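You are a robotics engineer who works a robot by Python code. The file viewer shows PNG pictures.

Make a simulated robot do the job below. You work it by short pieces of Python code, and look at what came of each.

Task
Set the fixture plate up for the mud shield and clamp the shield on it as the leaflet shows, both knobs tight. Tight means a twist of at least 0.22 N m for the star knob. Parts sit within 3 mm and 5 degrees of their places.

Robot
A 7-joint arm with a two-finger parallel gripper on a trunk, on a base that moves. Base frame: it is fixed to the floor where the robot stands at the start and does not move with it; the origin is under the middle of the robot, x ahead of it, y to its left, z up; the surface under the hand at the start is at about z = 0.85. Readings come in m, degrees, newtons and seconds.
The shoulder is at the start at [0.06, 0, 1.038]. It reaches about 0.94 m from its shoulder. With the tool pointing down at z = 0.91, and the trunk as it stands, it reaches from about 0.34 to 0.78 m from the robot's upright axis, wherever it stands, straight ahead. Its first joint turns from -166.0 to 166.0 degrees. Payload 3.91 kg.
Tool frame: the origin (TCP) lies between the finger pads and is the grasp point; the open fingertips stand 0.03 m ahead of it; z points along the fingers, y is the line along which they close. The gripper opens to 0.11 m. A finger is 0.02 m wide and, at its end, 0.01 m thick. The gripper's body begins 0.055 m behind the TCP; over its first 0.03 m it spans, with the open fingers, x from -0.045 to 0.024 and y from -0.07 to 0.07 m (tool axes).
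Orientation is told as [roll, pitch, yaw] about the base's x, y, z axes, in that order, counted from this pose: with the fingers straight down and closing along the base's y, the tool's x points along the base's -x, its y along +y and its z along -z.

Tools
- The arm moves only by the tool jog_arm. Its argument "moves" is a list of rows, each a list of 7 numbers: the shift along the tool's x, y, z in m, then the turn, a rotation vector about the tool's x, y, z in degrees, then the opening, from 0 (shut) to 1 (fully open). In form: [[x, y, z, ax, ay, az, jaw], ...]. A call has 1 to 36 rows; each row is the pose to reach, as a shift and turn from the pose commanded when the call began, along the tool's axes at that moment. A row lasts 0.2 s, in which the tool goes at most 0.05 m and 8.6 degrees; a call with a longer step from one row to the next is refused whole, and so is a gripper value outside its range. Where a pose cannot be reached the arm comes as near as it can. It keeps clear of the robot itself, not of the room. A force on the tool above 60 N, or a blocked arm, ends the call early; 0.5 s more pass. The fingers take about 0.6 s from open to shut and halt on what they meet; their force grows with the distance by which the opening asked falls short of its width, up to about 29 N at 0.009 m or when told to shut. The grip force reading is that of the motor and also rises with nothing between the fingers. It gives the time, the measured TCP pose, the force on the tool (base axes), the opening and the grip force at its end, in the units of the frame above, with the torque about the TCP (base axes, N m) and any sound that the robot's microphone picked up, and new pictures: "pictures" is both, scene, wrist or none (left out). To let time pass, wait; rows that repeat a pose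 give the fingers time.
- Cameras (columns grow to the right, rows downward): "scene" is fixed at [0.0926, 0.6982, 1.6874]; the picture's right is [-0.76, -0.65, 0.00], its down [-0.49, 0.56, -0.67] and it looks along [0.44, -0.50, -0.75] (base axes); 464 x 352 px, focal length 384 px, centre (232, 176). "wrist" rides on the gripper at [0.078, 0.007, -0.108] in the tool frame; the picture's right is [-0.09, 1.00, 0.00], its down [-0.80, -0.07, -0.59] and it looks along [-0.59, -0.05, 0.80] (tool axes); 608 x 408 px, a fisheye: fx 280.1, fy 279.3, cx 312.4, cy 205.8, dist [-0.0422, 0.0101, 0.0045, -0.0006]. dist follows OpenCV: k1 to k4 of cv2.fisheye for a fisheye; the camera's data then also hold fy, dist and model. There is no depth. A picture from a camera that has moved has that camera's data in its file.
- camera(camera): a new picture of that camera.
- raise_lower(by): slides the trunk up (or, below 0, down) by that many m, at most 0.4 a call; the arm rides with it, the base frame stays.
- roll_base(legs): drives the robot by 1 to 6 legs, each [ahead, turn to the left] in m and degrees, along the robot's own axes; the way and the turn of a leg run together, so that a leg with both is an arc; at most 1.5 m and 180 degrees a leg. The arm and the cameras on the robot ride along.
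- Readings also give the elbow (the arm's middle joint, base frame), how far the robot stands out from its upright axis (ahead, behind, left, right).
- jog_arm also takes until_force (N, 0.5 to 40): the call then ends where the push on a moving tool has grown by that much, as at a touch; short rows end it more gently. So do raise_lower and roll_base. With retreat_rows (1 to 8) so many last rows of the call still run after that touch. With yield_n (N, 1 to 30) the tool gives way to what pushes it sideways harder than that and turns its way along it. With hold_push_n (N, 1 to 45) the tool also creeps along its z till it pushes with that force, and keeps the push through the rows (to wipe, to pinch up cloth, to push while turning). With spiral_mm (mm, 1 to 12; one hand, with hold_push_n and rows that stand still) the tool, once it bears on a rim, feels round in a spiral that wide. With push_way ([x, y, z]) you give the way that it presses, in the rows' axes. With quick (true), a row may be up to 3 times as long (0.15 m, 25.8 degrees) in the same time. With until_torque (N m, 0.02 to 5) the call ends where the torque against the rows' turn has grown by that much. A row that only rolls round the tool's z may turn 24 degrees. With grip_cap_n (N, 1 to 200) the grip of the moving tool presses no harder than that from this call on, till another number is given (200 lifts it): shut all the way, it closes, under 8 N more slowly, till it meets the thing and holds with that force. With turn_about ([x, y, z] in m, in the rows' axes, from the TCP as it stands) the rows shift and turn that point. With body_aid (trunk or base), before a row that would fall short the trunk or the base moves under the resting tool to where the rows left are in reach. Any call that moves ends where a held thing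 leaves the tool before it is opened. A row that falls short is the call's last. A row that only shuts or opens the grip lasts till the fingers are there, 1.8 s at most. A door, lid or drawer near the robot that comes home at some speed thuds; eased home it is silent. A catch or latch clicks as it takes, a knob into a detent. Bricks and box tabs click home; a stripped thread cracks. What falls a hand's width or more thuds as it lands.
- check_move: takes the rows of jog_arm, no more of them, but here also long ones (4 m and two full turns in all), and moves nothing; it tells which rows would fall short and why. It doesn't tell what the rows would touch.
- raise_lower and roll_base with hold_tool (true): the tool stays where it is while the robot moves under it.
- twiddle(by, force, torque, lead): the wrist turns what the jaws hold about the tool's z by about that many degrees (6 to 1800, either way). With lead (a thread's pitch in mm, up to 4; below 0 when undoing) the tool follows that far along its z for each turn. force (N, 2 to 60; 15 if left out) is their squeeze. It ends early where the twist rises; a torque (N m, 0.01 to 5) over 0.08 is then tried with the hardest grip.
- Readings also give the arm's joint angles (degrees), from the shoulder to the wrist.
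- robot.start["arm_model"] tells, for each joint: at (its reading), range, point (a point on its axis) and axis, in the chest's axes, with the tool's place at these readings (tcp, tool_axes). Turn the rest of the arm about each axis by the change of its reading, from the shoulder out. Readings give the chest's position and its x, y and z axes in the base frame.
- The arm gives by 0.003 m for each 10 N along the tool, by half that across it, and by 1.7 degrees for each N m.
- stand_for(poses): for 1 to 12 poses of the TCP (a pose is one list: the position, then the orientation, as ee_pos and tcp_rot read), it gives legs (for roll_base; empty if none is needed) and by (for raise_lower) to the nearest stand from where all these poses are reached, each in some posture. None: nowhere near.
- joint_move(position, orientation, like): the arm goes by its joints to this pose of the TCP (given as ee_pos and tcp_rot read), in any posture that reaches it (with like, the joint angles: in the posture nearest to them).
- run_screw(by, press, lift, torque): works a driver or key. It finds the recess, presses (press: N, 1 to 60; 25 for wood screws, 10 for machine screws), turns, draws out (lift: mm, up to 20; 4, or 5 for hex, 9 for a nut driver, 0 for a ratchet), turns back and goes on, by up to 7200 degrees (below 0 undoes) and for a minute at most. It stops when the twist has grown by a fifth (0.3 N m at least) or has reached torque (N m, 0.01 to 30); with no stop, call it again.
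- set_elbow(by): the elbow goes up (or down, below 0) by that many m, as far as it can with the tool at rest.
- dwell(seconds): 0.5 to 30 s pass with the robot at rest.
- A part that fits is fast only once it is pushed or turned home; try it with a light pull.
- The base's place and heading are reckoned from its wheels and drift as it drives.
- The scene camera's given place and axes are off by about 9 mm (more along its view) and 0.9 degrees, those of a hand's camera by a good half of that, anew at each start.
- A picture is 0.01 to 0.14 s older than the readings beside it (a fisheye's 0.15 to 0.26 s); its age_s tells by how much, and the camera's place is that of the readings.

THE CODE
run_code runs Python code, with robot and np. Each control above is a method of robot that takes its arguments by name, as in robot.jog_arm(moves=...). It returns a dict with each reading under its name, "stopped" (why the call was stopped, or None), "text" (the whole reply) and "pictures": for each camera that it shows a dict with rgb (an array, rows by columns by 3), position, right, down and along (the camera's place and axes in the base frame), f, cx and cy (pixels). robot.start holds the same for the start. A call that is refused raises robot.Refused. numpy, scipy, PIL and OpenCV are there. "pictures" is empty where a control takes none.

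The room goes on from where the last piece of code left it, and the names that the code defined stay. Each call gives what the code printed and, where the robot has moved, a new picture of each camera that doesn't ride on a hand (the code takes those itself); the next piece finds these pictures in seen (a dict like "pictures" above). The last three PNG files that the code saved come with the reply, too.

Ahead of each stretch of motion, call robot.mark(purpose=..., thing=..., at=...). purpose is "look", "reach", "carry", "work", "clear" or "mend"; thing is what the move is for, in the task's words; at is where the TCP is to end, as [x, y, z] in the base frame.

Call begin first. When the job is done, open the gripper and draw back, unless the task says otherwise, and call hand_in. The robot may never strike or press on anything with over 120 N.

Request:
begin()

```text
The code runs in /workdir/runs/start0.
time: 0.0
ee_pos: [0.4116, 0.0046, 1.1648]
tcp_rot: [0.0, 0.0, 0.1]
force: [-1.1, -0.4, -0.1]
wrist_torque: [0.01, -0.03, 0.0]
finger_gap: 0.11
finger_force: 0.0
joint angles: [-2.5, -5.2, -1.7, 109.5, -0.2, 75.7, 0.8]
elbow: [0.0629, 0.0004, 1.4198]
trunk travel left (down, up): [-0.483, 0.127]
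robot x, y, heading: [0.0008, 0.0016, -0.2]
stands out: [0.457, 0.25, 0.258, 0.258]
chest position: [0.0001, -0.0012, 1.038]
chest axes: [[1.0, 0.0, 0.0], [0.0, 1.0, -0.0001], [0.0, 0.0001, 1.0]]
at 0 s; pictures: scene
```

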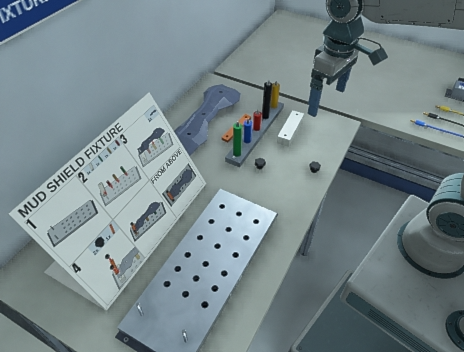

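```python
from PIL import Image
import cv2
print(robot.start.keys())
print(robot.start['arm_model'])
s=robot.camera(camera='scene'); w=robot.camera(camera='wrist')
print(s['text']); print(w['text'])
S0=s['pictures']['scene']; W0=w['pictures']['wrist']
print({k:v for k,v in S0.items() if k!='rgb'});print({k:v for k,v in W0.items() if k!='rgb'})
def save(p,name,sc=3,box=None):
    im=Image.fromarray(np.asarray(p['rgb'] if isinstance(p,dict) else p).astype(np.uint8))
    if box: im=im.crop(box)
    im=im.resize((int(im.width*sc),int(im.height*sc)),Image.LANCZOS); im.save(name)
save(S0,'s0.png'); save(W0,'w0.png',2.5)
```

```text
dict_keys(['stopped', 'text', 'time', 'ee_pos', 'tcp_rot', 'force', 'wrist_torque', 'finger_gap', 'finger_force', 'joint angles', 'elbow', 'trunk travel left (down, up)', 'robot x, y, heading', 'stands out', 'chest position', 'chest axes', 'pictures', 'arm_model'])
{'at': [-2.51, -5.18, -1.74, 109.5, -0.17, 75.69, 0.82], 'range': [[-164.0, 164.0], [-84.0, 118.0], [-147.0, 147.0], [2.0, 147.0], [-164.0, 164.0], [-115.0, 115.0], [-172.0, 172.0]], 'point': [[0.06, -0.0001, -0.1599], [0.06, -0.0001, 0.0001], [0.0497, -0.0005, 0.1136], [0.0633, -0.0011, 0.3819], [0.1812, 0.0005, 0.3909], [0.4118, 0.0038, 0.332], [0.4118, 0.0038, 0.262]], 'axis': [[0.0, 0.0001, -1.0], [-0.0438, 0.999, 0.0001], [-0.0903, -0.004, 0.9959], [-0.0136, 0.9999, 0.0028], [0.9689, 0.0139, -0.2472], [-0.0143, 0.9999, 0.0], [-0.0001, 0.0, -1.0]], 'slides': [False, False, False, False, False, False, False], 'tcp': [0.4118, 0.0038, 0.127], 'tool_axes': [[-1.0, -0.0001, 0.0001], [-0.0001, 1.0, 0.0], [-0.0001, 0.0, -1.0]]}
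taken
taken
{'position': array([0.0926, 0.6982, 1.6874]), 'right': array([-0.7563, -0.6542,  0.    ]), 'down': array([-0.4877,  0.5637, -0.6666]), 'along': array([ 0.4361, -0.5041, -0.7454]), 'f': 384.3, 'cx': 232.0, 'cy': 176.0, 'age_s': 0.021}
{'position': array([0.3365, 0.0107, 1.2732]), 'right': array([0.0893, 0.996 , 0.0015]), 'down': array([ 0.8006, -0.0727,  0.5947]), 'along': array([ 0.5925, -0.0519, -0.8039]), 'f': 280.1, 'cx': 312.4, 'cy': 205.8, 'fy': 279.3, 'dist': array([-0.0422,  0.0101,  0.0045, -0.0006]), 'model': 'fisheye', 'age_s': 0.223}
at 0 s; pictures: s0.png, w0.png
```

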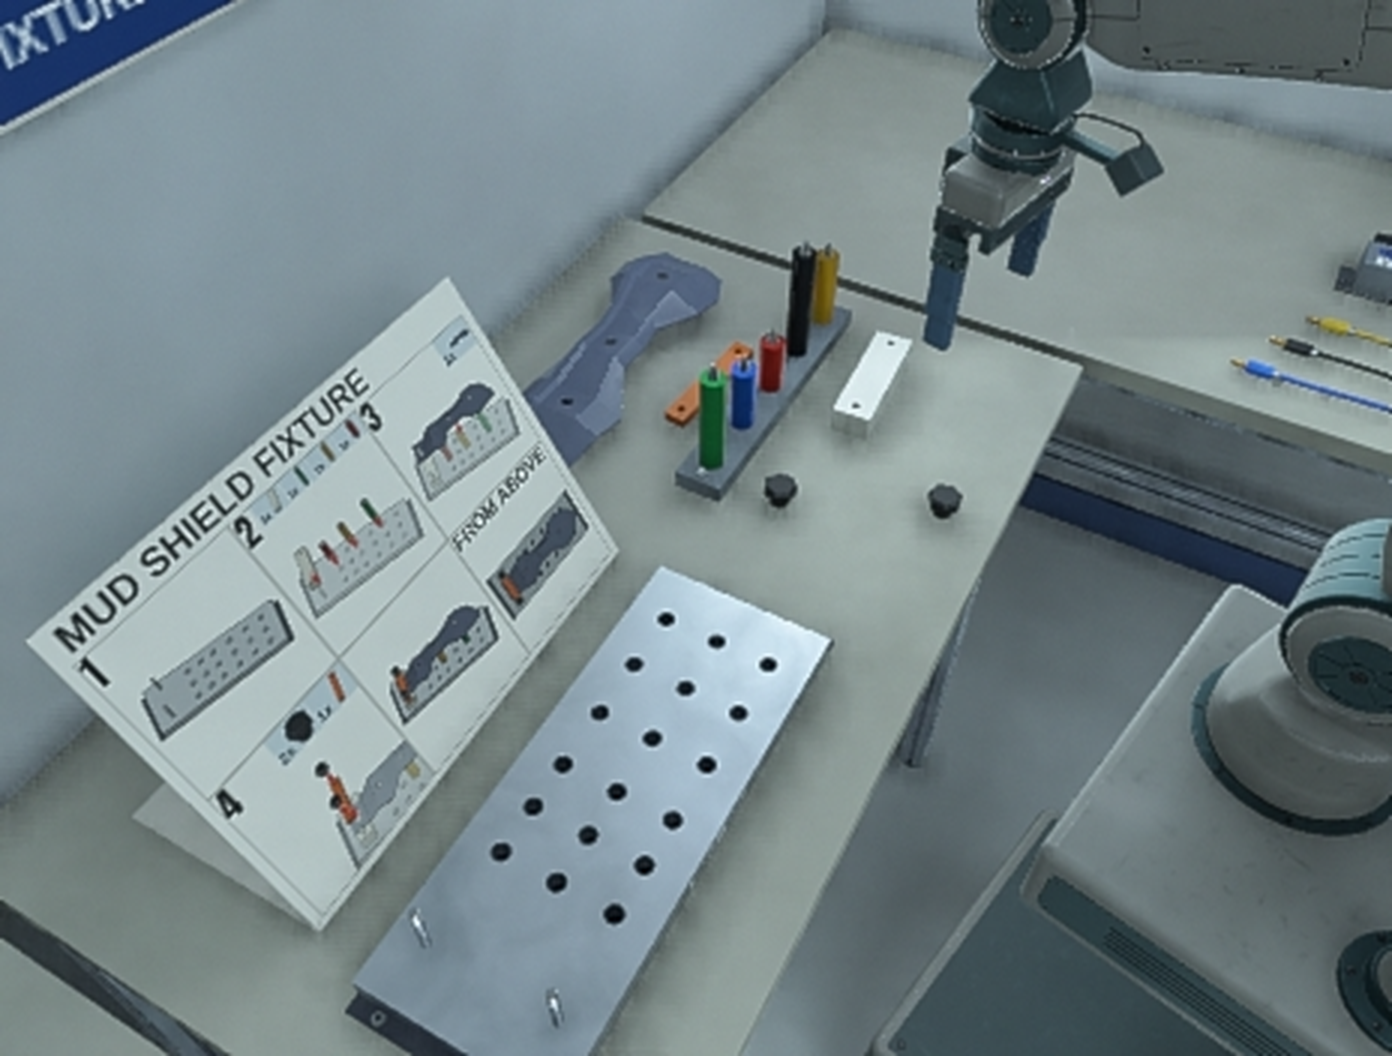

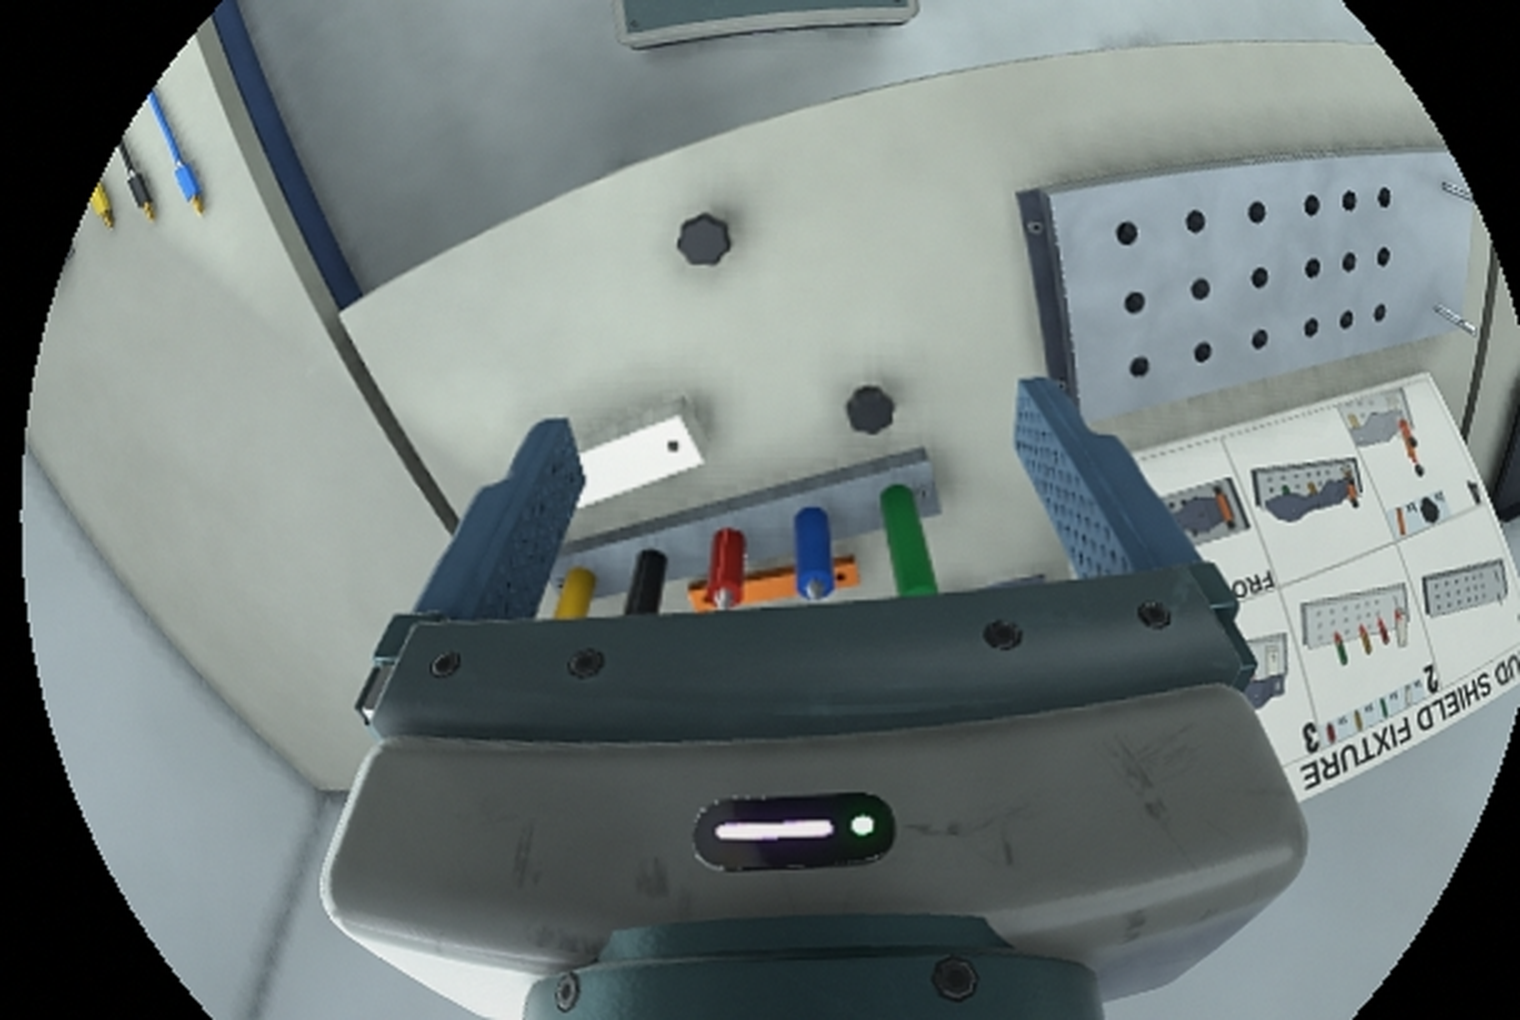

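```python
def avg(cam,n=8):
    ps=[robot.camera(camera=cam)['pictures'][cam] for i in range(n)]
    p=dict(ps[-1]); p['rgb']=np.mean([np.asarray(q['rgb'],float) for q in ps],0); return p
SA=avg('scene',12); WA=avg('wrist',12)
print(np.std(SA['rgb']-S0['rgb']),np.std(WA['rgb']-W0['rgb']))
def ray(p,u,v):
    if p.get('model')=='fisheye':
        x=(u-p['cx'])/p['f']; y=(v-p['cy'])/p['fy']; td=np.hypot(x,y); k=p['dist']; t=td
        for i in range(20): t=td/(1+k[0]*t**2+k[1]*t**4+k[2]*t**6+k[3]*t**8)
        d=np.array([np.sin(t)*x/max(td,1e-9),np.sin(t)*y/max(td,1e-9),np.cos(t)])
    else: d=np.array([(u-p['cx'])/p['f'],(v-p['cy'])/p['f'],1])
    d=d[0]*p['right']+d[1]*p['down']+d[2]*p['along']; return d/np.linalg.norm(d)
def onz(p,u,v,z):
    d=ray(p,u,v); return p['position']+d*(z-p['position'][2])/d[2]
def proj(p,P):
    P=np.asarray(P,float)-p['position']; x=P@p['right']; y=P@p['down']; z=P@p['along']
    if p.get('model')=='fisheye':
        r=np.hypot(x,y); t=np.arctan2(r,z); k=p['dist']; td=t*(1+k[0]*t**2+k[1]*t**4+k[2]*t**6+k[3]*t**8)
        return np.stack([p['cx']+p['f']*td*x/np.maximum(r,1e-12),p['cy']+p['fy']*td*y/np.maximum(r,1e-12)],-1)
    return np.stack([p['cx']+p['f']*x/z,p['cy']+p['f']*y/z],-1)
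def tri(obs):
    A=np.zeros((3,3));b=np.zeros(3)
    for p,u,v in obs:
        d=ray(p,u,v); M=np.eye(3)-np.outer(d,d); A+=M; b+=M@p['position']
    X=np.linalg.solve(A,b); return X,[np.round(proj(p,X)-[u,v],1) for p,u,v in obs]
src=np.float32([[27,640],[446,278],[619,550],[319,930]])/3-0.33
dst=np.float32([[0,0],[1400,0],[1400,1000],[0,1000]])
H=cv2.getPerspectiveTransform(src,dst)
im=cv2.warpPerspective(SA['rgb'].astype(np.float32),H,(1400,1000),flags=cv2.INTER_LANCZOS4)
save(np.clip(im,0,255),'leaf.png',1)
for n,a,b in [('knobA',(944,498),(704,238)),('knobB',(780,487),(870,409)),('hole',(767,664),(1126,233)),('hole',(666,619),(1139,366)),('hole',(614,914),(1384,197)),('hole',(501,851),(1380,312)),('white hole',(856,406),(673,446)),('leafBL',(319,930),(1427,373)),('leafTR',(446,278),(1280,810)),('or hole',(682,409),(841,576)),('blue',(744,362),(816,595)),('red',(773,333),(724,603))]:
    print(n,tri([(SA,a[0]/3,a[1]/3),(WA,b[0]/2.5,b[1]/2.5)]))
```

```text
0.7966790841583341 3.171244259730353
knobA (array([ 0.42225993, -0.04361664,  0.86825721]), [array([-2.3, -1.2]), array([-1.5, -4.6])])
knobB (array([0.54799019, 0.04986676, 0.87104845]), [array([-1., -1.]), array([-0.2, -2.5])])
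hole (array([0.42947135, 0.22113415, 0.86510343]), [array([-1.6, -1.2]), array([-0.6, -3.1])])
hole (array([0.52584737, 0.24247304, 0.86715129]), [array([-1., -1.]), array([-0.2, -2.2])])
hole (array([0.37598616, 0.46904909, 0.8605316 ]), [array([-1.6, -1.2]), array([-0.3, -2.2])])
hole (array([0.47402511, 0.48976703, 0.86278065]), [array([-1. , -0.9]), array([-0.1, -1.5])])
white hole (array([ 0.55095701, -0.07726787,  0.89080563]), [array([-1.2, -1.4]), array([-0.2, -3.5])])
leafBL (array([0.53864206, 0.61724799, 0.8422014 ]), [array([-0.6, -0.7]), array([-0.1, -0.8])])
leafTR (array([0.7010706 , 0.2786452 , 1.14625137]), [array([2.3, 8. ]), array([-1.7, 11.6])])
or hole (array([0.69517181, 0.02576642, 0.86849618]), [array([-0.3, -0.6]), array([ 0.1, -1.1])])
blue (array([0.63022395, 0.00673137, 0.95649428]), [array([-0.4, -0.8]), array([ 0.2, -1.7])])
red (array([ 0.63958269, -0.05228544,  0.9503236 ]), [array([-0.2, -0.4]), array([ 0.1, -0.8])])
at 0 s; pictures: leaf.png
```

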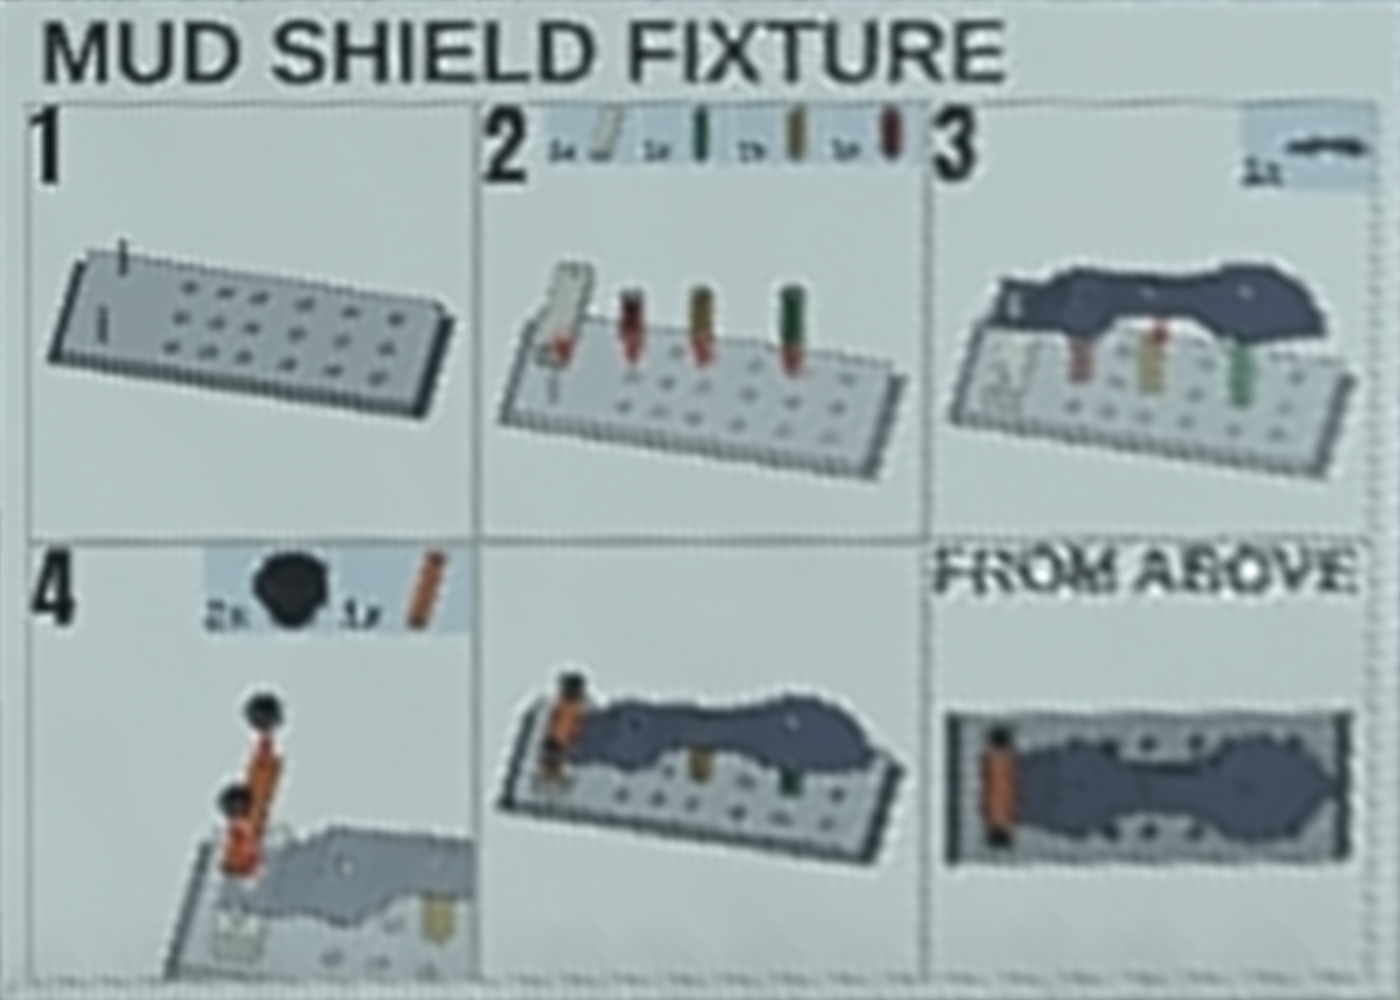

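```python
def ortho(p,O,ex,ey,w,h,res=0.0004):
    # O top-left; ex right; ey down
    u,v=np.meshgrid(np.arange(int(w/res))*res,np.arange(int(h/res))*res)
    P=np.asarray(O)+u[...,None]*np.asarray(ex)+v[...,None]*np.asarray(ey)
    q=proj(p,P).astype(np.float32)
    return np.clip(cv2.remap(np.asarray(p['rgb'],np.float32),q[...,0],q[...,1],cv2.INTER_LANCZOS4),0,255)
BL=onz(WA,1427/2.5,373/2.5,0.85); B2=onz(WA,1135/2.5,453/2.5,0.85)
ex=(B2-BL)/np.linalg.norm(B2-BL); n=np.cross([0,0,1],ex); print(BL,ex,n)
up=n*np.cos(np.radians(60))+np.array([0,0,1])*np.sin(np.radians(60))
save(ortho(WA,BL+up*0.32-ex*0.02,ex,-up,0.45,0.34,0.0003),'leafw.png',1)
save(SA,'s1.png',8,(165,70,335,190))
save(WA,'w1.png',6,(200,70,440,260))
```

```text
[0.53721303 0.60764794 0.85      ] [ 0.21732083 -0.97610023  0.        ] [ 0.97610023  0.21732083 -0.        ]
at 0 s; pictures: leafw.png, s1.png, w1.png
```

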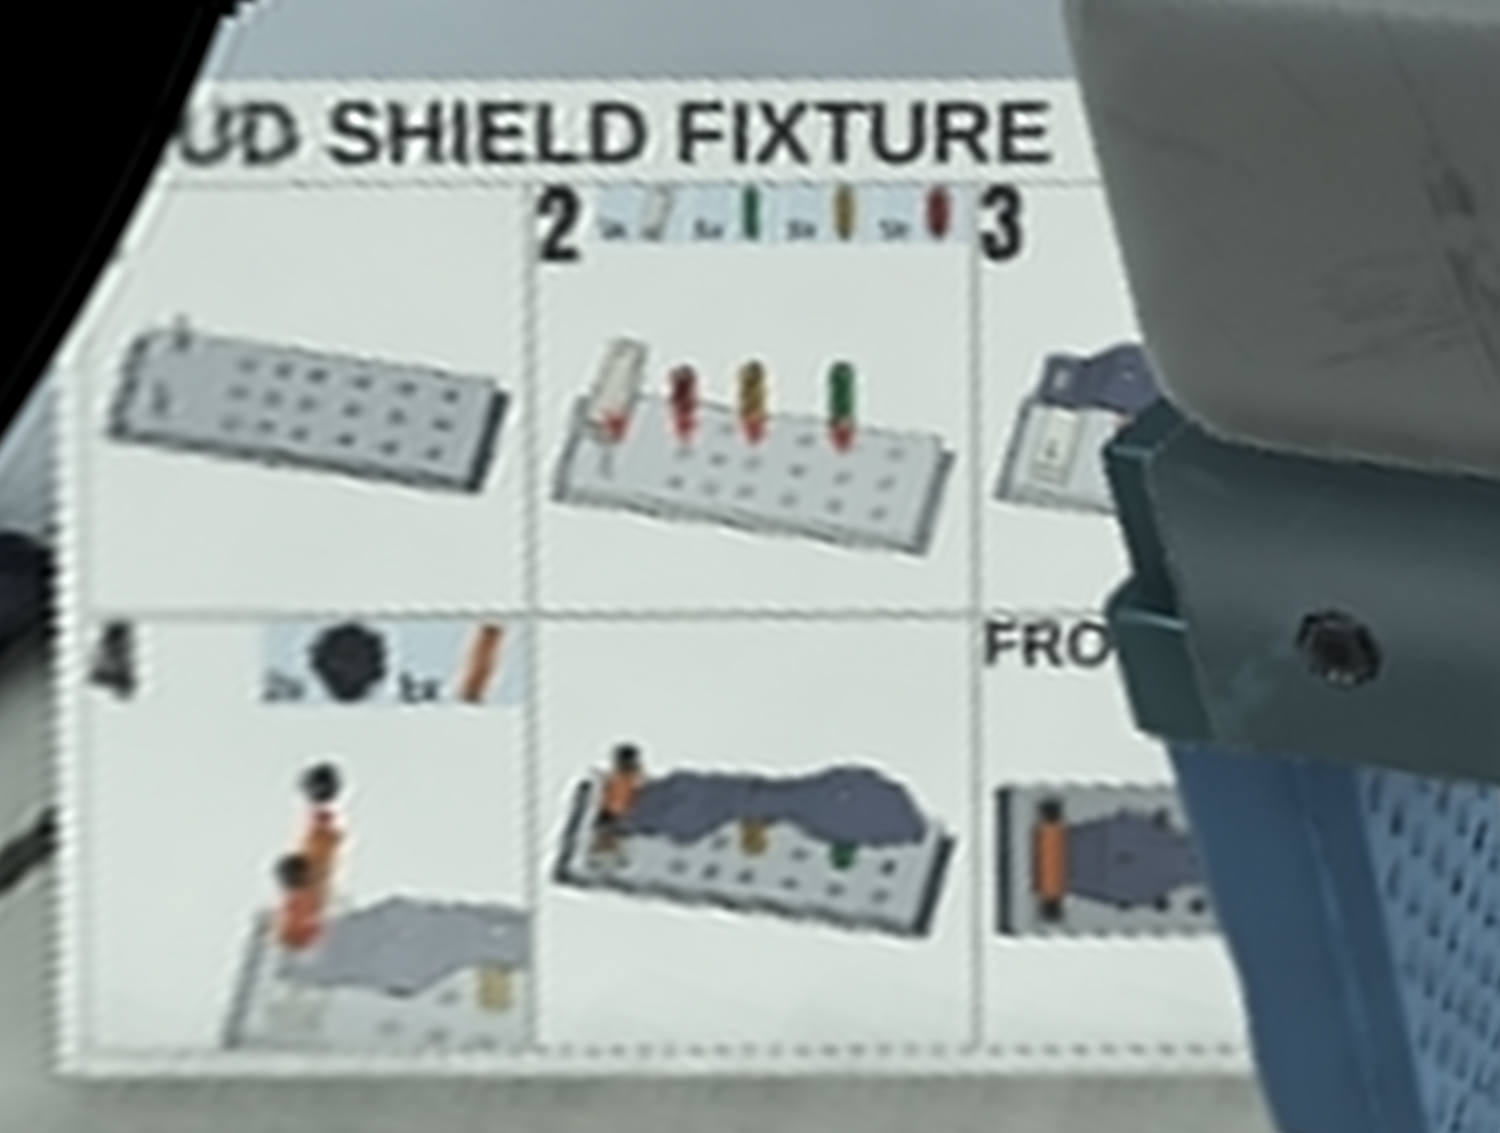

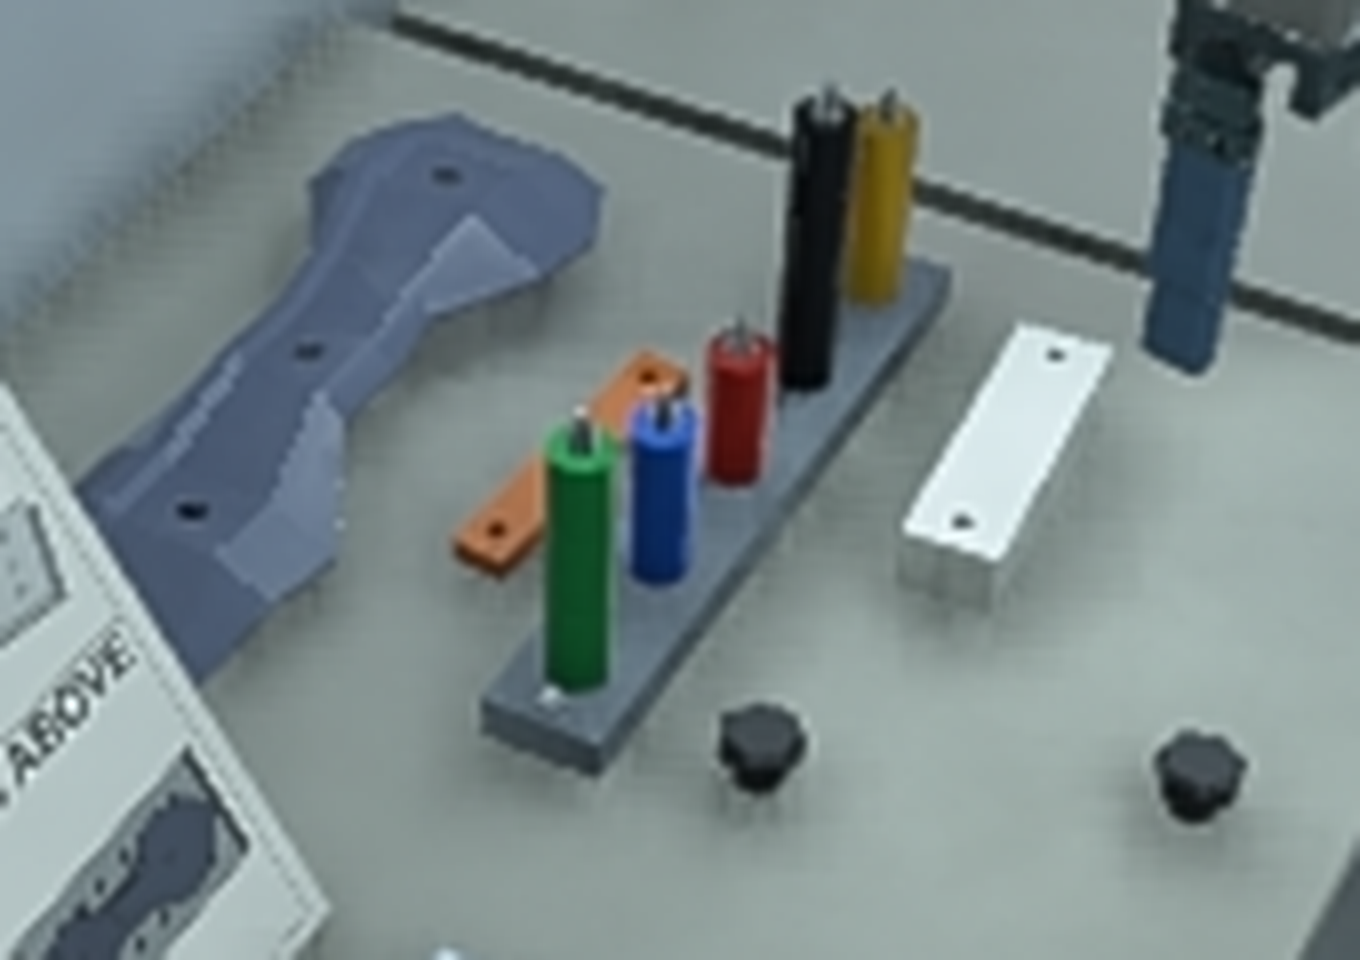

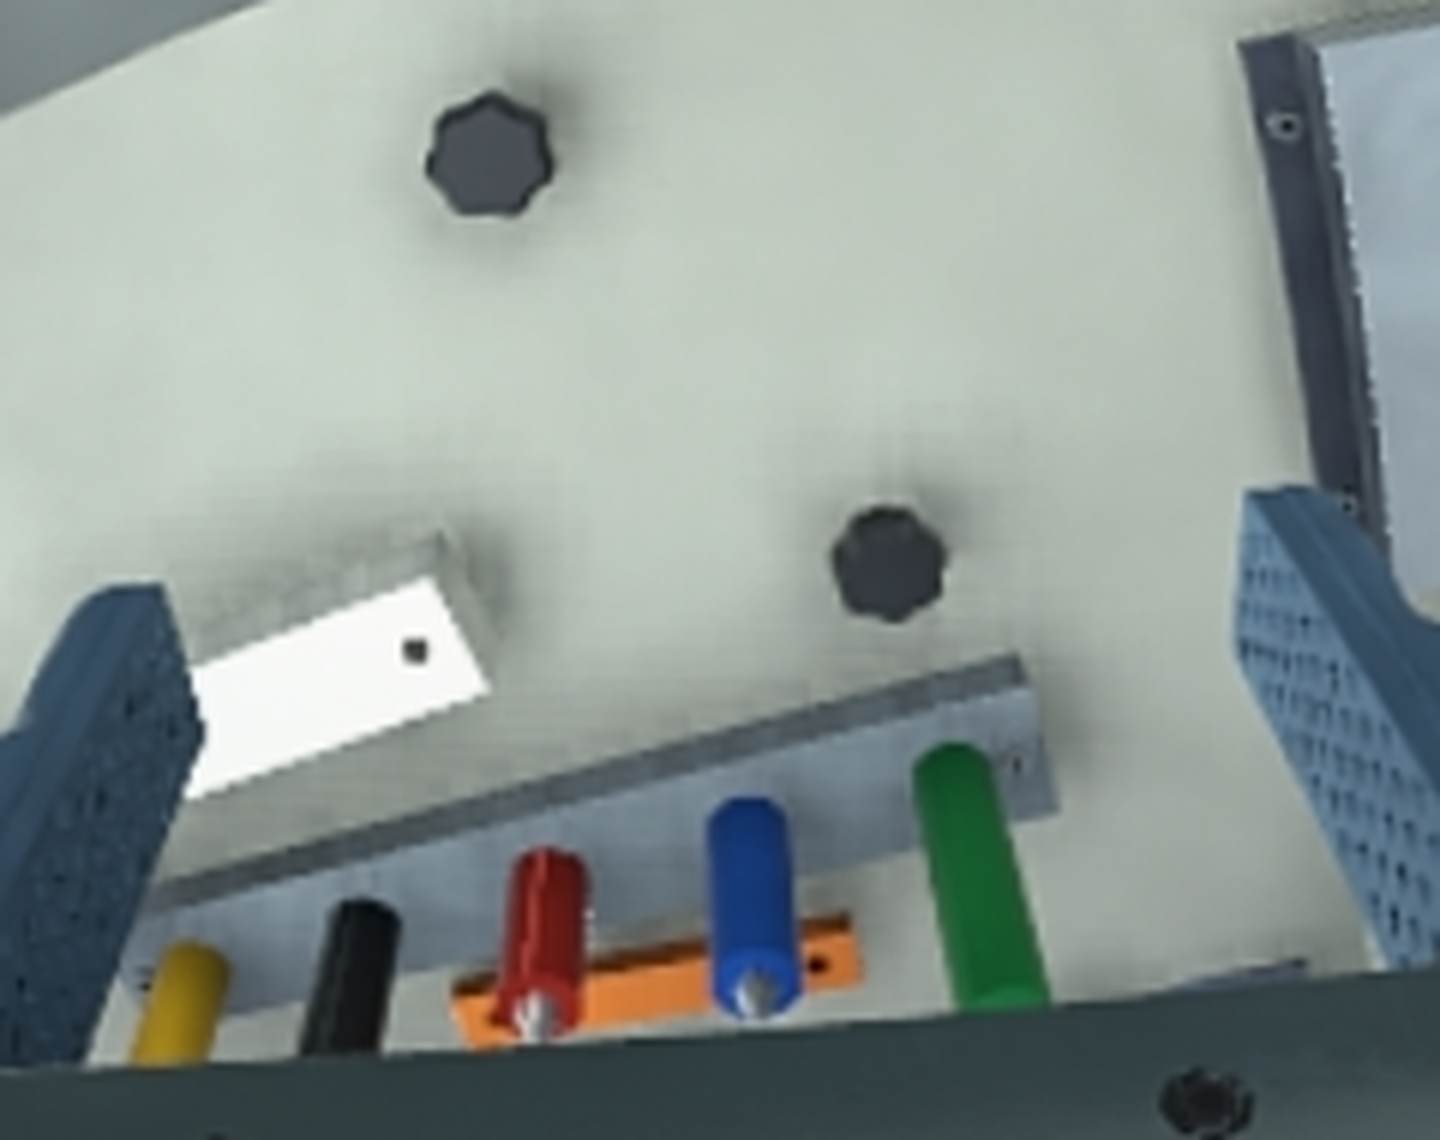

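```python
from scipy.spatial.transform import Rotation as Rot
from scipy.optimize import least_squares
np.set_printoptions(precision=4,suppress=True,linewidth=160)
def blob(p,u,v,r=5,dark=True):
    g=np.asarray(p['rgb'],float).mean(2)
    for it in range(4):
        x0,y0=int(round(u)),int(round(v)); R=int(np.ceil(r))+2
        yy,xx=np.mgrid[max(y0-R,0):min(y0+R+1,g.shape[0]),max(x0-R,0):min(x0+R+1,g.shape[1])]; a=g[yy,xx]; d=np.hypot(xx-u,yy-v)
        bg=np.median(a[(d>r)&(d<r+2)]); w=(bg-a) if dark else (a-bg); mx=w[d<=r].max()
        w=np.clip((w-0.25*mx)/(0.5*mx),0,1)*(d<=r)
        u=(w*xx).sum()/w.sum(); v=(w*yy).sum()/w.sum()
    return np.array([u,v])
hs=[[(614,914),(644,865),(672,820),(707,764),(738,713),(767,664)],[(556,882),(587,834),(617,791),(652,738),(685,688),(716,641)],[(501,851),(533,806),(563,764),(599,713),(634,664),(666,619)]]
hw=[[(1384,197),(1349,200),(1311,204),(1257,212),(1195,221),(1126,233)],[(1383,256),(1349,262),(1312,268),(1260,277),(1200,288),(1134,301)],[(1380,312),(1346,319),(1311,327),(1259,339),(1202,352),(1139,366)]]
OBS={'S':{},'W0':{}}; PIC={'S':SA,'W0':WA}
for i in range(3):
    for j in range(6):
        OBS['S'][f'h{i}{j}']=blob(SA,hs[i][j][0]/3-.33,hs[i][j][1]/3-.33,5)
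        OBS['W0'][f'h{i}{j}']=blob(WA,hw[i][j][0]/2.5-.3,hw[i][j][1]/2.5-.3,6)
th=np.radians(12.3); A_=np.array([np.cos(th),np.sin(th),0]); B_=np.array([-np.sin(th),np.cos(th),0])
for k in OBS['S']:
    a=onz(SA,*OBS['S'][k],0.87); b=onz(WA,*OBS['W0'][k],0.87); print(k,a,b,round(a@A_,4),round(a@B_,4),round(b@A_,4),round(b@B_,4))
def s1(U,V): return (165+(U+.5)/8-.5,70+(V+.5)/8-.5)
for n,U,V,z in [('sh1',192,512,.875),('sh2',308,351,.885),('sh3',447,175,.895),('wh1',962,521,.89),('wh2',1056,355,.89),('or1',496,529,.86),('or2',648,376,.86),('green b',578,672,.87),('blue b',659,567,.87),('red b',734,470,.87),('black b',805,376,.87),('yel b',873,291,.87),('green t',581,447,.98),('yel t',887,117,.96)]:
    a=onz(SA,*s1(U,V),z); print(n,a,round(a@A_,4),round(a@B_,4))
for n,U,V in [('stud0',557,1022),('stud1',426,944)]:
    a=onz(SA,U/3,V/3,.87); print(n,a,round(a@A_,4),round(a@B_,4))
save(ortho(SA,A_*0.95+B_*0.6+[0,0,0.87],-B_,-A_,1.05,0.7,0.0007),'o.png',1)
save(SA,'s2.png',10,(110,270,230,352))
save(WA,'w2.png',10,(510,50,608,150))
```

```text
h00 [0.3694 0.4713 0.87  ] [0.379  0.4594 0.87  ] 0.4613 0.3818 0.4682 0.3681
h01 [0.3785 0.4288 0.87  ] [0.3882 0.4179 0.87  ] 0.4611 0.3383 0.4683 0.3256
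h02 [0.3871 0.3871 0.87  ] [0.3973 0.3781 0.87  ] 0.4607 0.2957 0.4687 0.2848
h03 [0.3988 0.3326 0.87  ] [0.4093 0.3252 0.87  ] 0.4605 0.24 0.4691 0.2306
h04 [0.4107 0.2782 0.87  ] [0.4211 0.2726 0.87  ] 0.4605 0.1844 0.4695 0.1766
h05 [0.4223 0.2238 0.87  ] [0.4331 0.2198 0.87  ] 0.4603 0.1287 0.47 0.1225
h10 [0.4189 0.4816 0.87  ] [0.4267 0.4704 0.87  ] 0.5118 0.3813 0.5171 0.3687
h11 [0.4278 0.4389 0.87  ] [0.4361 0.4288 0.87  ] 0.5115 0.3377 0.5174 0.3261
h12 [0.4368 0.3974 0.87  ] [0.4451 0.3887 0.87  ] 0.5115 0.2952 0.5177 0.285
h13 [0.4484 0.3432 0.87  ] [0.4569 0.3361 0.87  ] 0.5113 0.2398 0.518 0.231
h14 [0.4603 0.2885 0.87  ] [0.469  0.2834 0.87  ] 0.5112 0.1839 0.5186 0.177
h15 [0.4718 0.2342 0.87  ] [0.4808 0.2306 0.87  ] 0.5108 0.1283 0.5189 0.1229
h20 [0.4684 0.4921 0.87  ] [0.4746 0.481  0.87  ] 0.5625 0.381 0.5662 0.3689
h21 [0.4775 0.4496 0.87  ] [0.4839 0.4398 0.87  ] 0.5623 0.3375 0.5665 0.3266
h22 [0.4865 0.4079 0.87  ] [0.4929 0.3998 0.87  ] 0.5622 0.2949 0.5668 0.2856
h23 [0.4982 0.3534 0.87  ] [0.505  0.3469 0.87  ] 0.562 0.2392 0.5673 0.2314
h24 [0.5099 0.2991 0.87  ] [0.517  0.2942 0.87  ] 0.5619 0.1836 0.5678 0.1773
h25 [0.5215 0.2446 0.87  ] [0.5287 0.2414 0.87  ] 0.5617 0.1278 0.568 0.1232
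sh1 [0.7885 0.1027 0.875 ] 0.7923 -0.0676
sh2 [0.8138 0.0095 0.885 ] 0.7972 -0.1641
sh3 [ 0.8419 -0.1071  0.895 ] 0.7998 -0.284
wh1 [ 0.5478 -0.0765  0.89  ] 0.5189 -0.1915
wh2 [ 0.5775 -0.1833  0.89  ] 0.5252 -0.3022
or1 [0.7026 0.0196 0.86  ] 0.6906 -0.1305
or2 [ 0.7172 -0.0932  0.86  ] 0.6808 -0.2439
green b [0.6192 0.0674 0.87  ] 0.6193 -0.066
blue b [0.6328 0.0028 0.87  ] 0.6188 -0.1321
red b [ 0.6461 -0.0609  0.87  ] 0.6183 -0.1972
black b [ 0.6605 -0.1262  0.87  ] 0.6184 -0.264
yel b [ 0.673  -0.1899  0.87  ] 0.6171 -0.3289
green t [0.6197 0.0667 0.98  ] 0.6197 -0.0668
yel t [ 0.6723 -0.1863  0.96  ] 0.6172 -0.3252
stud0 [0.345  0.5526 0.87  ] 0.4548 0.4664
stud1 [0.4551 0.5759 0.87  ] 0.5673 0.4657
at 0 s; pictures: o.png, s2.png, w2.png
```

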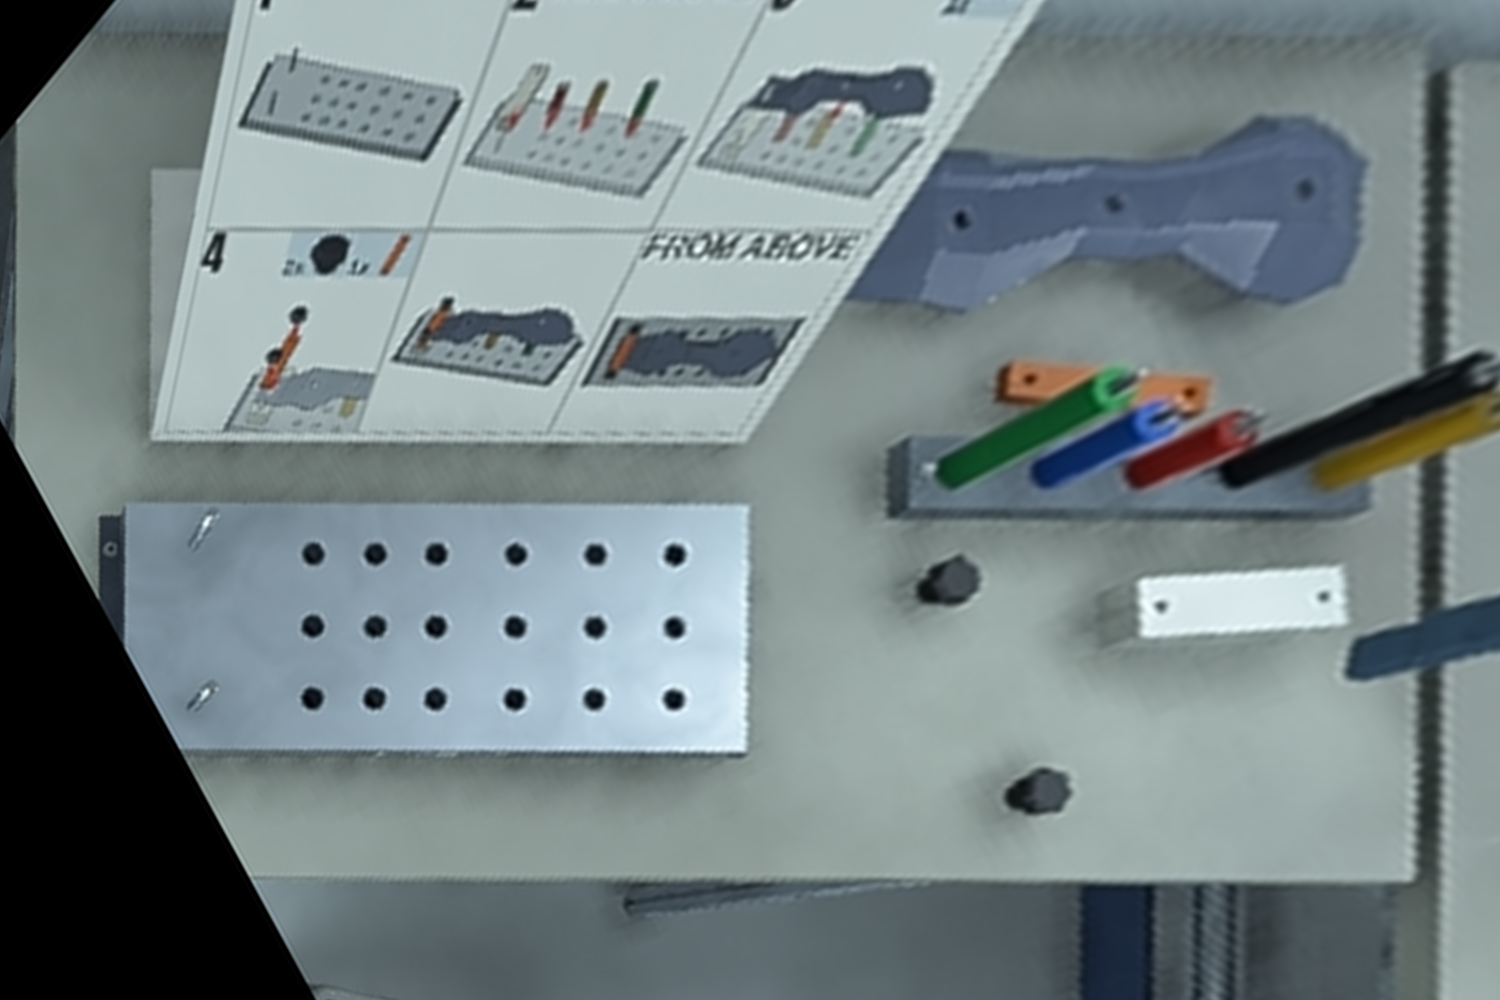

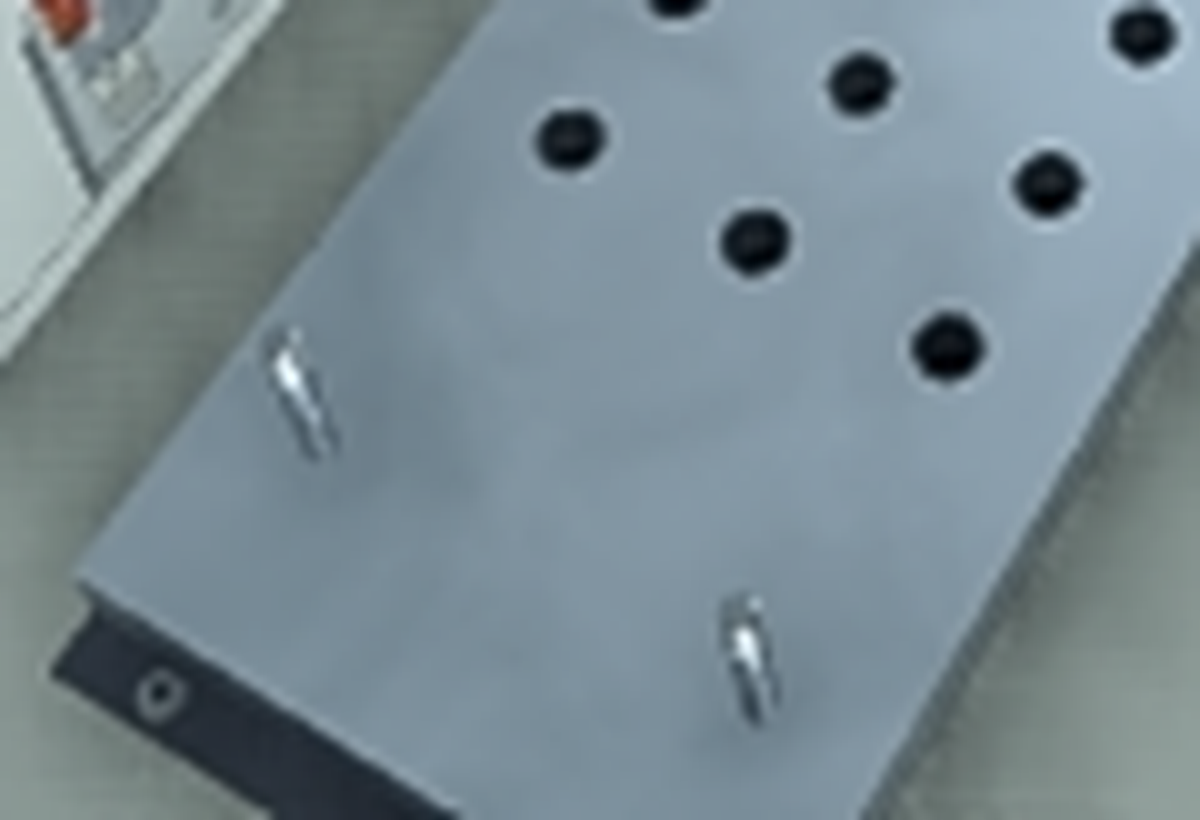

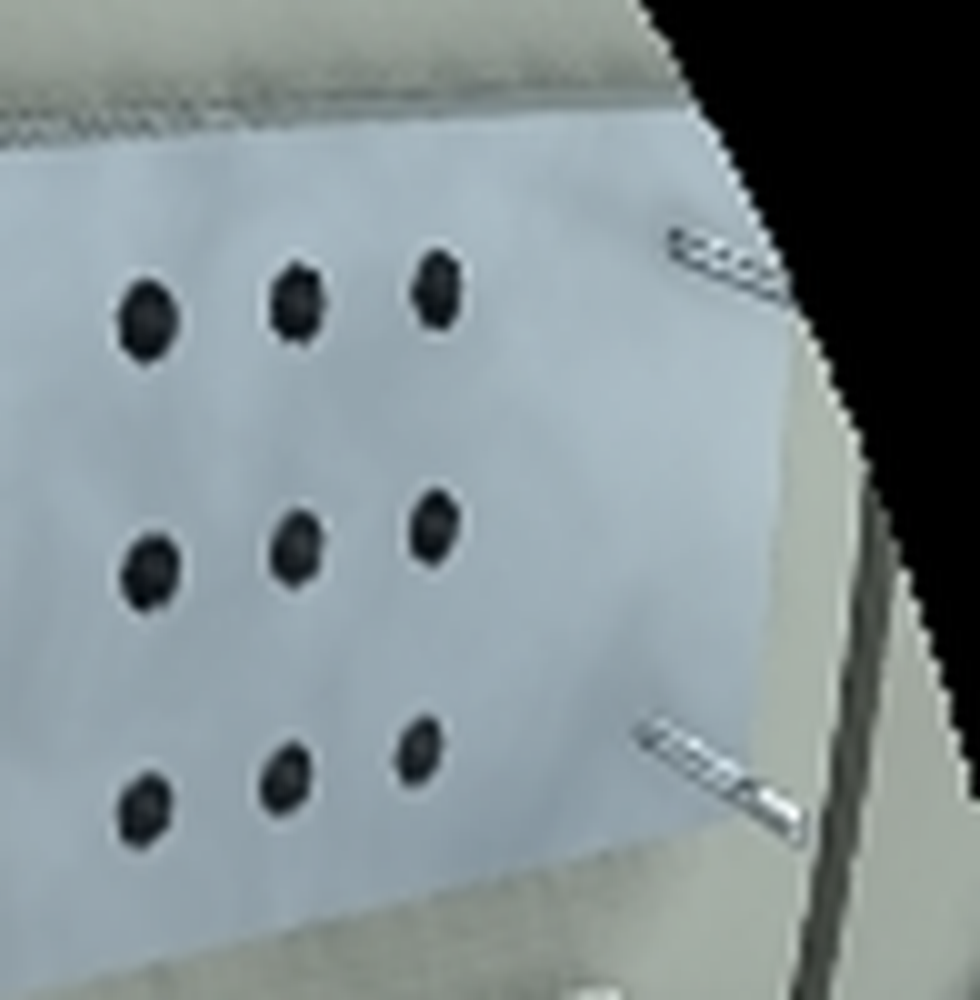

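```python
print({k:v for k,v in robot.start.items() if k not in('pictures','arm_model','text')})
poses=[[0.815,0.01,0.89,0,0,-77.7],[0.80,0.01,1.08,0,0,-77.7],[0.42,-0.044,0.89,0,0,12],[0.35,0.55,0.93,0,0,12],[0.46,0.575,0.93,0,0,12],[0.673,-0.19,1.05,0,0,-77.7]]
print(robot.stand_for(poses=poses)['text'])
R0=np.diag([-1.,1,-1])
def RT(rpy): return Rot.from_euler('xyz',rpy,degrees=True).as_matrix()@R0
def RPY(R): return Rot.from_matrix(R@R0.T).as_euler('xyz',degrees=True)
def AB(a,b,z): return a*A_+b*B_+np.array([0,0,z])
def toAB(P): return np.array([P@A_,P@B_,P[2]])
Rs=RT(robot.start['tcp_rot'])
print(Rs.T@(W0['position']-np.array(robot.start['ee_pos'])), Rs.T@W0['right'],Rs.T@W0['down'],Rs.T@W0['along'])
```

```text
{'stopped': None, 'time': 0.0, 'ee_pos': [0.4116, 0.0046, 1.1648], 'tcp_rot': [0.0, 0.0, 0.1], 'force': [-1.1, -0.4, -0.1], 'wrist_torque': [0.01, -0.03, 0.0], 'finger_gap': 0.11, 'finger_force': 0.0, 'joint angles': [-2.5, -5.2, -1.7, 109.5, -0.2, 75.7, 0.8], 'elbow': [0.0629, 0.0004, 1.4198], 'trunk travel left (down, up)': [-0.483, 0.127], 'robot x, y, heading': [0.0008, 0.0016, -0.2], 'stands out': [0.457, 0.25, 0.258, 0.258], 'chest position': [0.0001, -0.0012, 1.038], 'chest axes': [[1.0, 0.0, 0.0], [0.0, 1.0, -0.0001], [0.0, 0.0001, 1.0]]}
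legs: [[0.0, 45.0], [0.2121, 0.0], [0.0, -45.0]]
by: 0.1
[ 0.0751  0.0062 -0.1084] [-0.091   0.9958 -0.0015] [-0.8005 -0.0741 -0.5947] [-0.5924 -0.0529  0.8039]
at 0 s; pictures: scene
```

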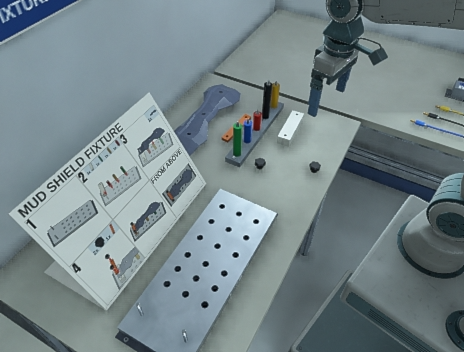

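```python
AM=robot.start['arm_model']
def FK(q,full=False):
    R=np.eye(3); t=np.zeros(3); pts=[]
    for i in range(7):
        a=np.array(AM['axis'][i]); a=a/np.linalg.norm(a); p=np.array(AM['point'][i]); pts.append(R@p+t)
        Ri=Rot.from_rotvec(a*np.radians(q[i]-AM['at'][i])).as_matrix()
        t=R@(p-Ri@p)+t; R=R@Ri
    out=(R@np.array(AM['tcp'])+t, R@np.array(AM['tool_axes']).T)
    return out+(pts,) if full else out
rg=np.array(AM['range'])
def IK(P,R,chest,q0=None):
    q0=np.array(AM['at']) if q0 is None else q0
    def f(q):
        p,r=FK(q); return np.r_[(p+chest-P)*1000,Rot.from_matrix(r@R.T).as_rotvec()*300,(q-q0)*0.003]
    s=least_squares(f,q0,bounds=(rg[:,0],rg[:,1])); return np.round(s.x),round(np.linalg.norm(s.fun[:6]),2)
for ch in [(0.08,0,1.038),(0.10,0.01,1.038),(0.10,0.01,1.0)]:
    print(ch)
    for p in poses+[[0.42,-0.044,0.98,0,0,12]]: print(p,*IK(np.array(p[:3]),RT(p[3:]),np.array(ch)))
```

```text
(0.08, 0, 1.038)
[0.815, 0.01, 0.89, 0, 0, -77.7] [ -7.  59. -14.  57.  13.  66.  72.] 0.0
[0.8, 0.01, 1.08, 0, 0, -77.7] [ -6.  49. -12.  44.   9.  88.  75.] 0.0
[0.42, -0.044, 0.89, 0, 0, 12] [  8.  11.  -1. 146.   0.  23. -21.] 0.0
[0.35, 0.55, 0.93, 0, 0, 12] [-67.  41.   4.  83.  -3.  56.  59.] 0.0
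[0.46, 0.575, 0.93, 0, 0, 12] [-60.  52.   2.  62.  -2.  66.  50.] 0.0
[0.673, -0.19, 1.05, 0, 0, -77.7] [  7.  32. -19.  81.  10.  69.  51.] 0.0
[0.42, -0.044, 0.98, 0, 0, 12] [  1.  -3.  -7. 140.  -1.  42. -20.] 0.0
(0.1, 0.01, 1.038)
[0.815, 0.01, 0.89, 0, 0, -77.7] [ -8.  55. -15.  65.  14.  62.  70.] 0.0
[0.8, 0.01, 1.08, 0, 0, -77.7] [ -6.  44. -14.  54.  10.  84.  73.] 0.0
[0.42, -0.044, 0.89, 0, 0, 12] [-40.  18. -56. 147.  33.  28. -57.] 8.07
[0.35, 0.55, 0.93, 0, 0, 12] [-68.  39.   5.  87.  -4.  54.  61.] 0.0
[0.46, 0.575, 0.93, 0, 0, 12] [-61.  49.   2.  68.  -2.  63.  51.] 0.0
[0.673, -0.19, 1.05, 0, 0, -77.7] [  8.  29. -19.  84.  10.  68.  49.] 0.0
[0.42, -0.044, 0.98, 0, 0, 12] [  2.  -5. -10. 143.  -1.  42. -22.] 0.0
(0.1, 0.01, 1.0)
[0.815, 0.01, 0.89, 0, 0, -77.7] [ -8.  52. -15.  63.  13.  66.  71.] 0.0
[0.8, 0.01, 1.08, 0, 0, -77.7] [ -5.  44. -13.  47.   9.  90.  74.] 0.0
[0.42, -0.044, 0.89, 0, 0, 12] [  5.   3.  -7. 147.   1.  30. -24.] 0.0
[0.35, 0.55, 0.93, 0, 0, 12] [-66.  36.   6.  85.  -4.  59.  62.] 0.0
[0.46, 0.575, 0.93, 0, 0, 12] [-60.  47.   3.  66.  -3.  68.  52.] 0.0
[0.673, -0.19, 1.05, 0, 0, -77.7] [  9.  28. -19.  80.   9.  73.  50.] 0.0
[0.42, -0.044, 0.98, 0, 0, 12] [  0. -10. -10. 140.  -2.  50. -21.] 0.0
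at 0 s; pictures: none, as the robot has not moved
```

```python
robot.mark(purpose='reach',thing='white rest block',at=[0.562,-0.13,0.89])
r=robot.roll_base(legs=[[0.07,0]]); print(r['text'])
LAST=r
POSE={'W0':(np.array(robot.start['ee_pos']),Rs)}
def snap(name,n=6):
    PIC[name]=avg('wrist',n); POSE[name]=(np.array(LAST['ee_pos']),RT(LAST['tcp_rot'])); OBS.setdefault(name,{}); return PIC[name]
W1=snap('W1'); save(W1,'w.png',2.5)
p,R=POSE['W1']; print(R.T@(W1['position']-p),R.T@W1['right'],R.T@W1['down'],R.T@W1['along'])
```

```text
time: 1.3
ee_pos: [0.4835, 0.0034, 1.1637]
tcp_rot: [0.0, 0.0, 0.1]
force: [0.2, -0.3, -0.7]
wrist_torque: [0.0, 0.03, -0.01]
finger_gap: 0.11
finger_force: 0.0
joint angles: [-2.5, -5.2, -1.7, 109.5, -0.2, 75.7, 0.8]
elbow: [0.1337, 0.0002, 1.4219]
trunk travel left (down, up): [-0.483, 0.127]
robot x, y, heading: [0.0725, -0.0001, 0.1]
stands out: [0.457, 0.25, 0.258, 0.258]
chest position: [0.0716, 0.0004, 1.0372]
chest axes: [[1.0, 0.0, -0.0004], [0.0, 1.0, -0.0001], [0.0004, 0.0001, 1.0]]
[ 0.0765  0.0063 -0.1098] [-0.0895  0.9959  0.0003] [-0.8009 -0.0718 -0.5945] [-0.5921 -0.0533  0.8041]
at 1 s; pictures: scene, w.png
```

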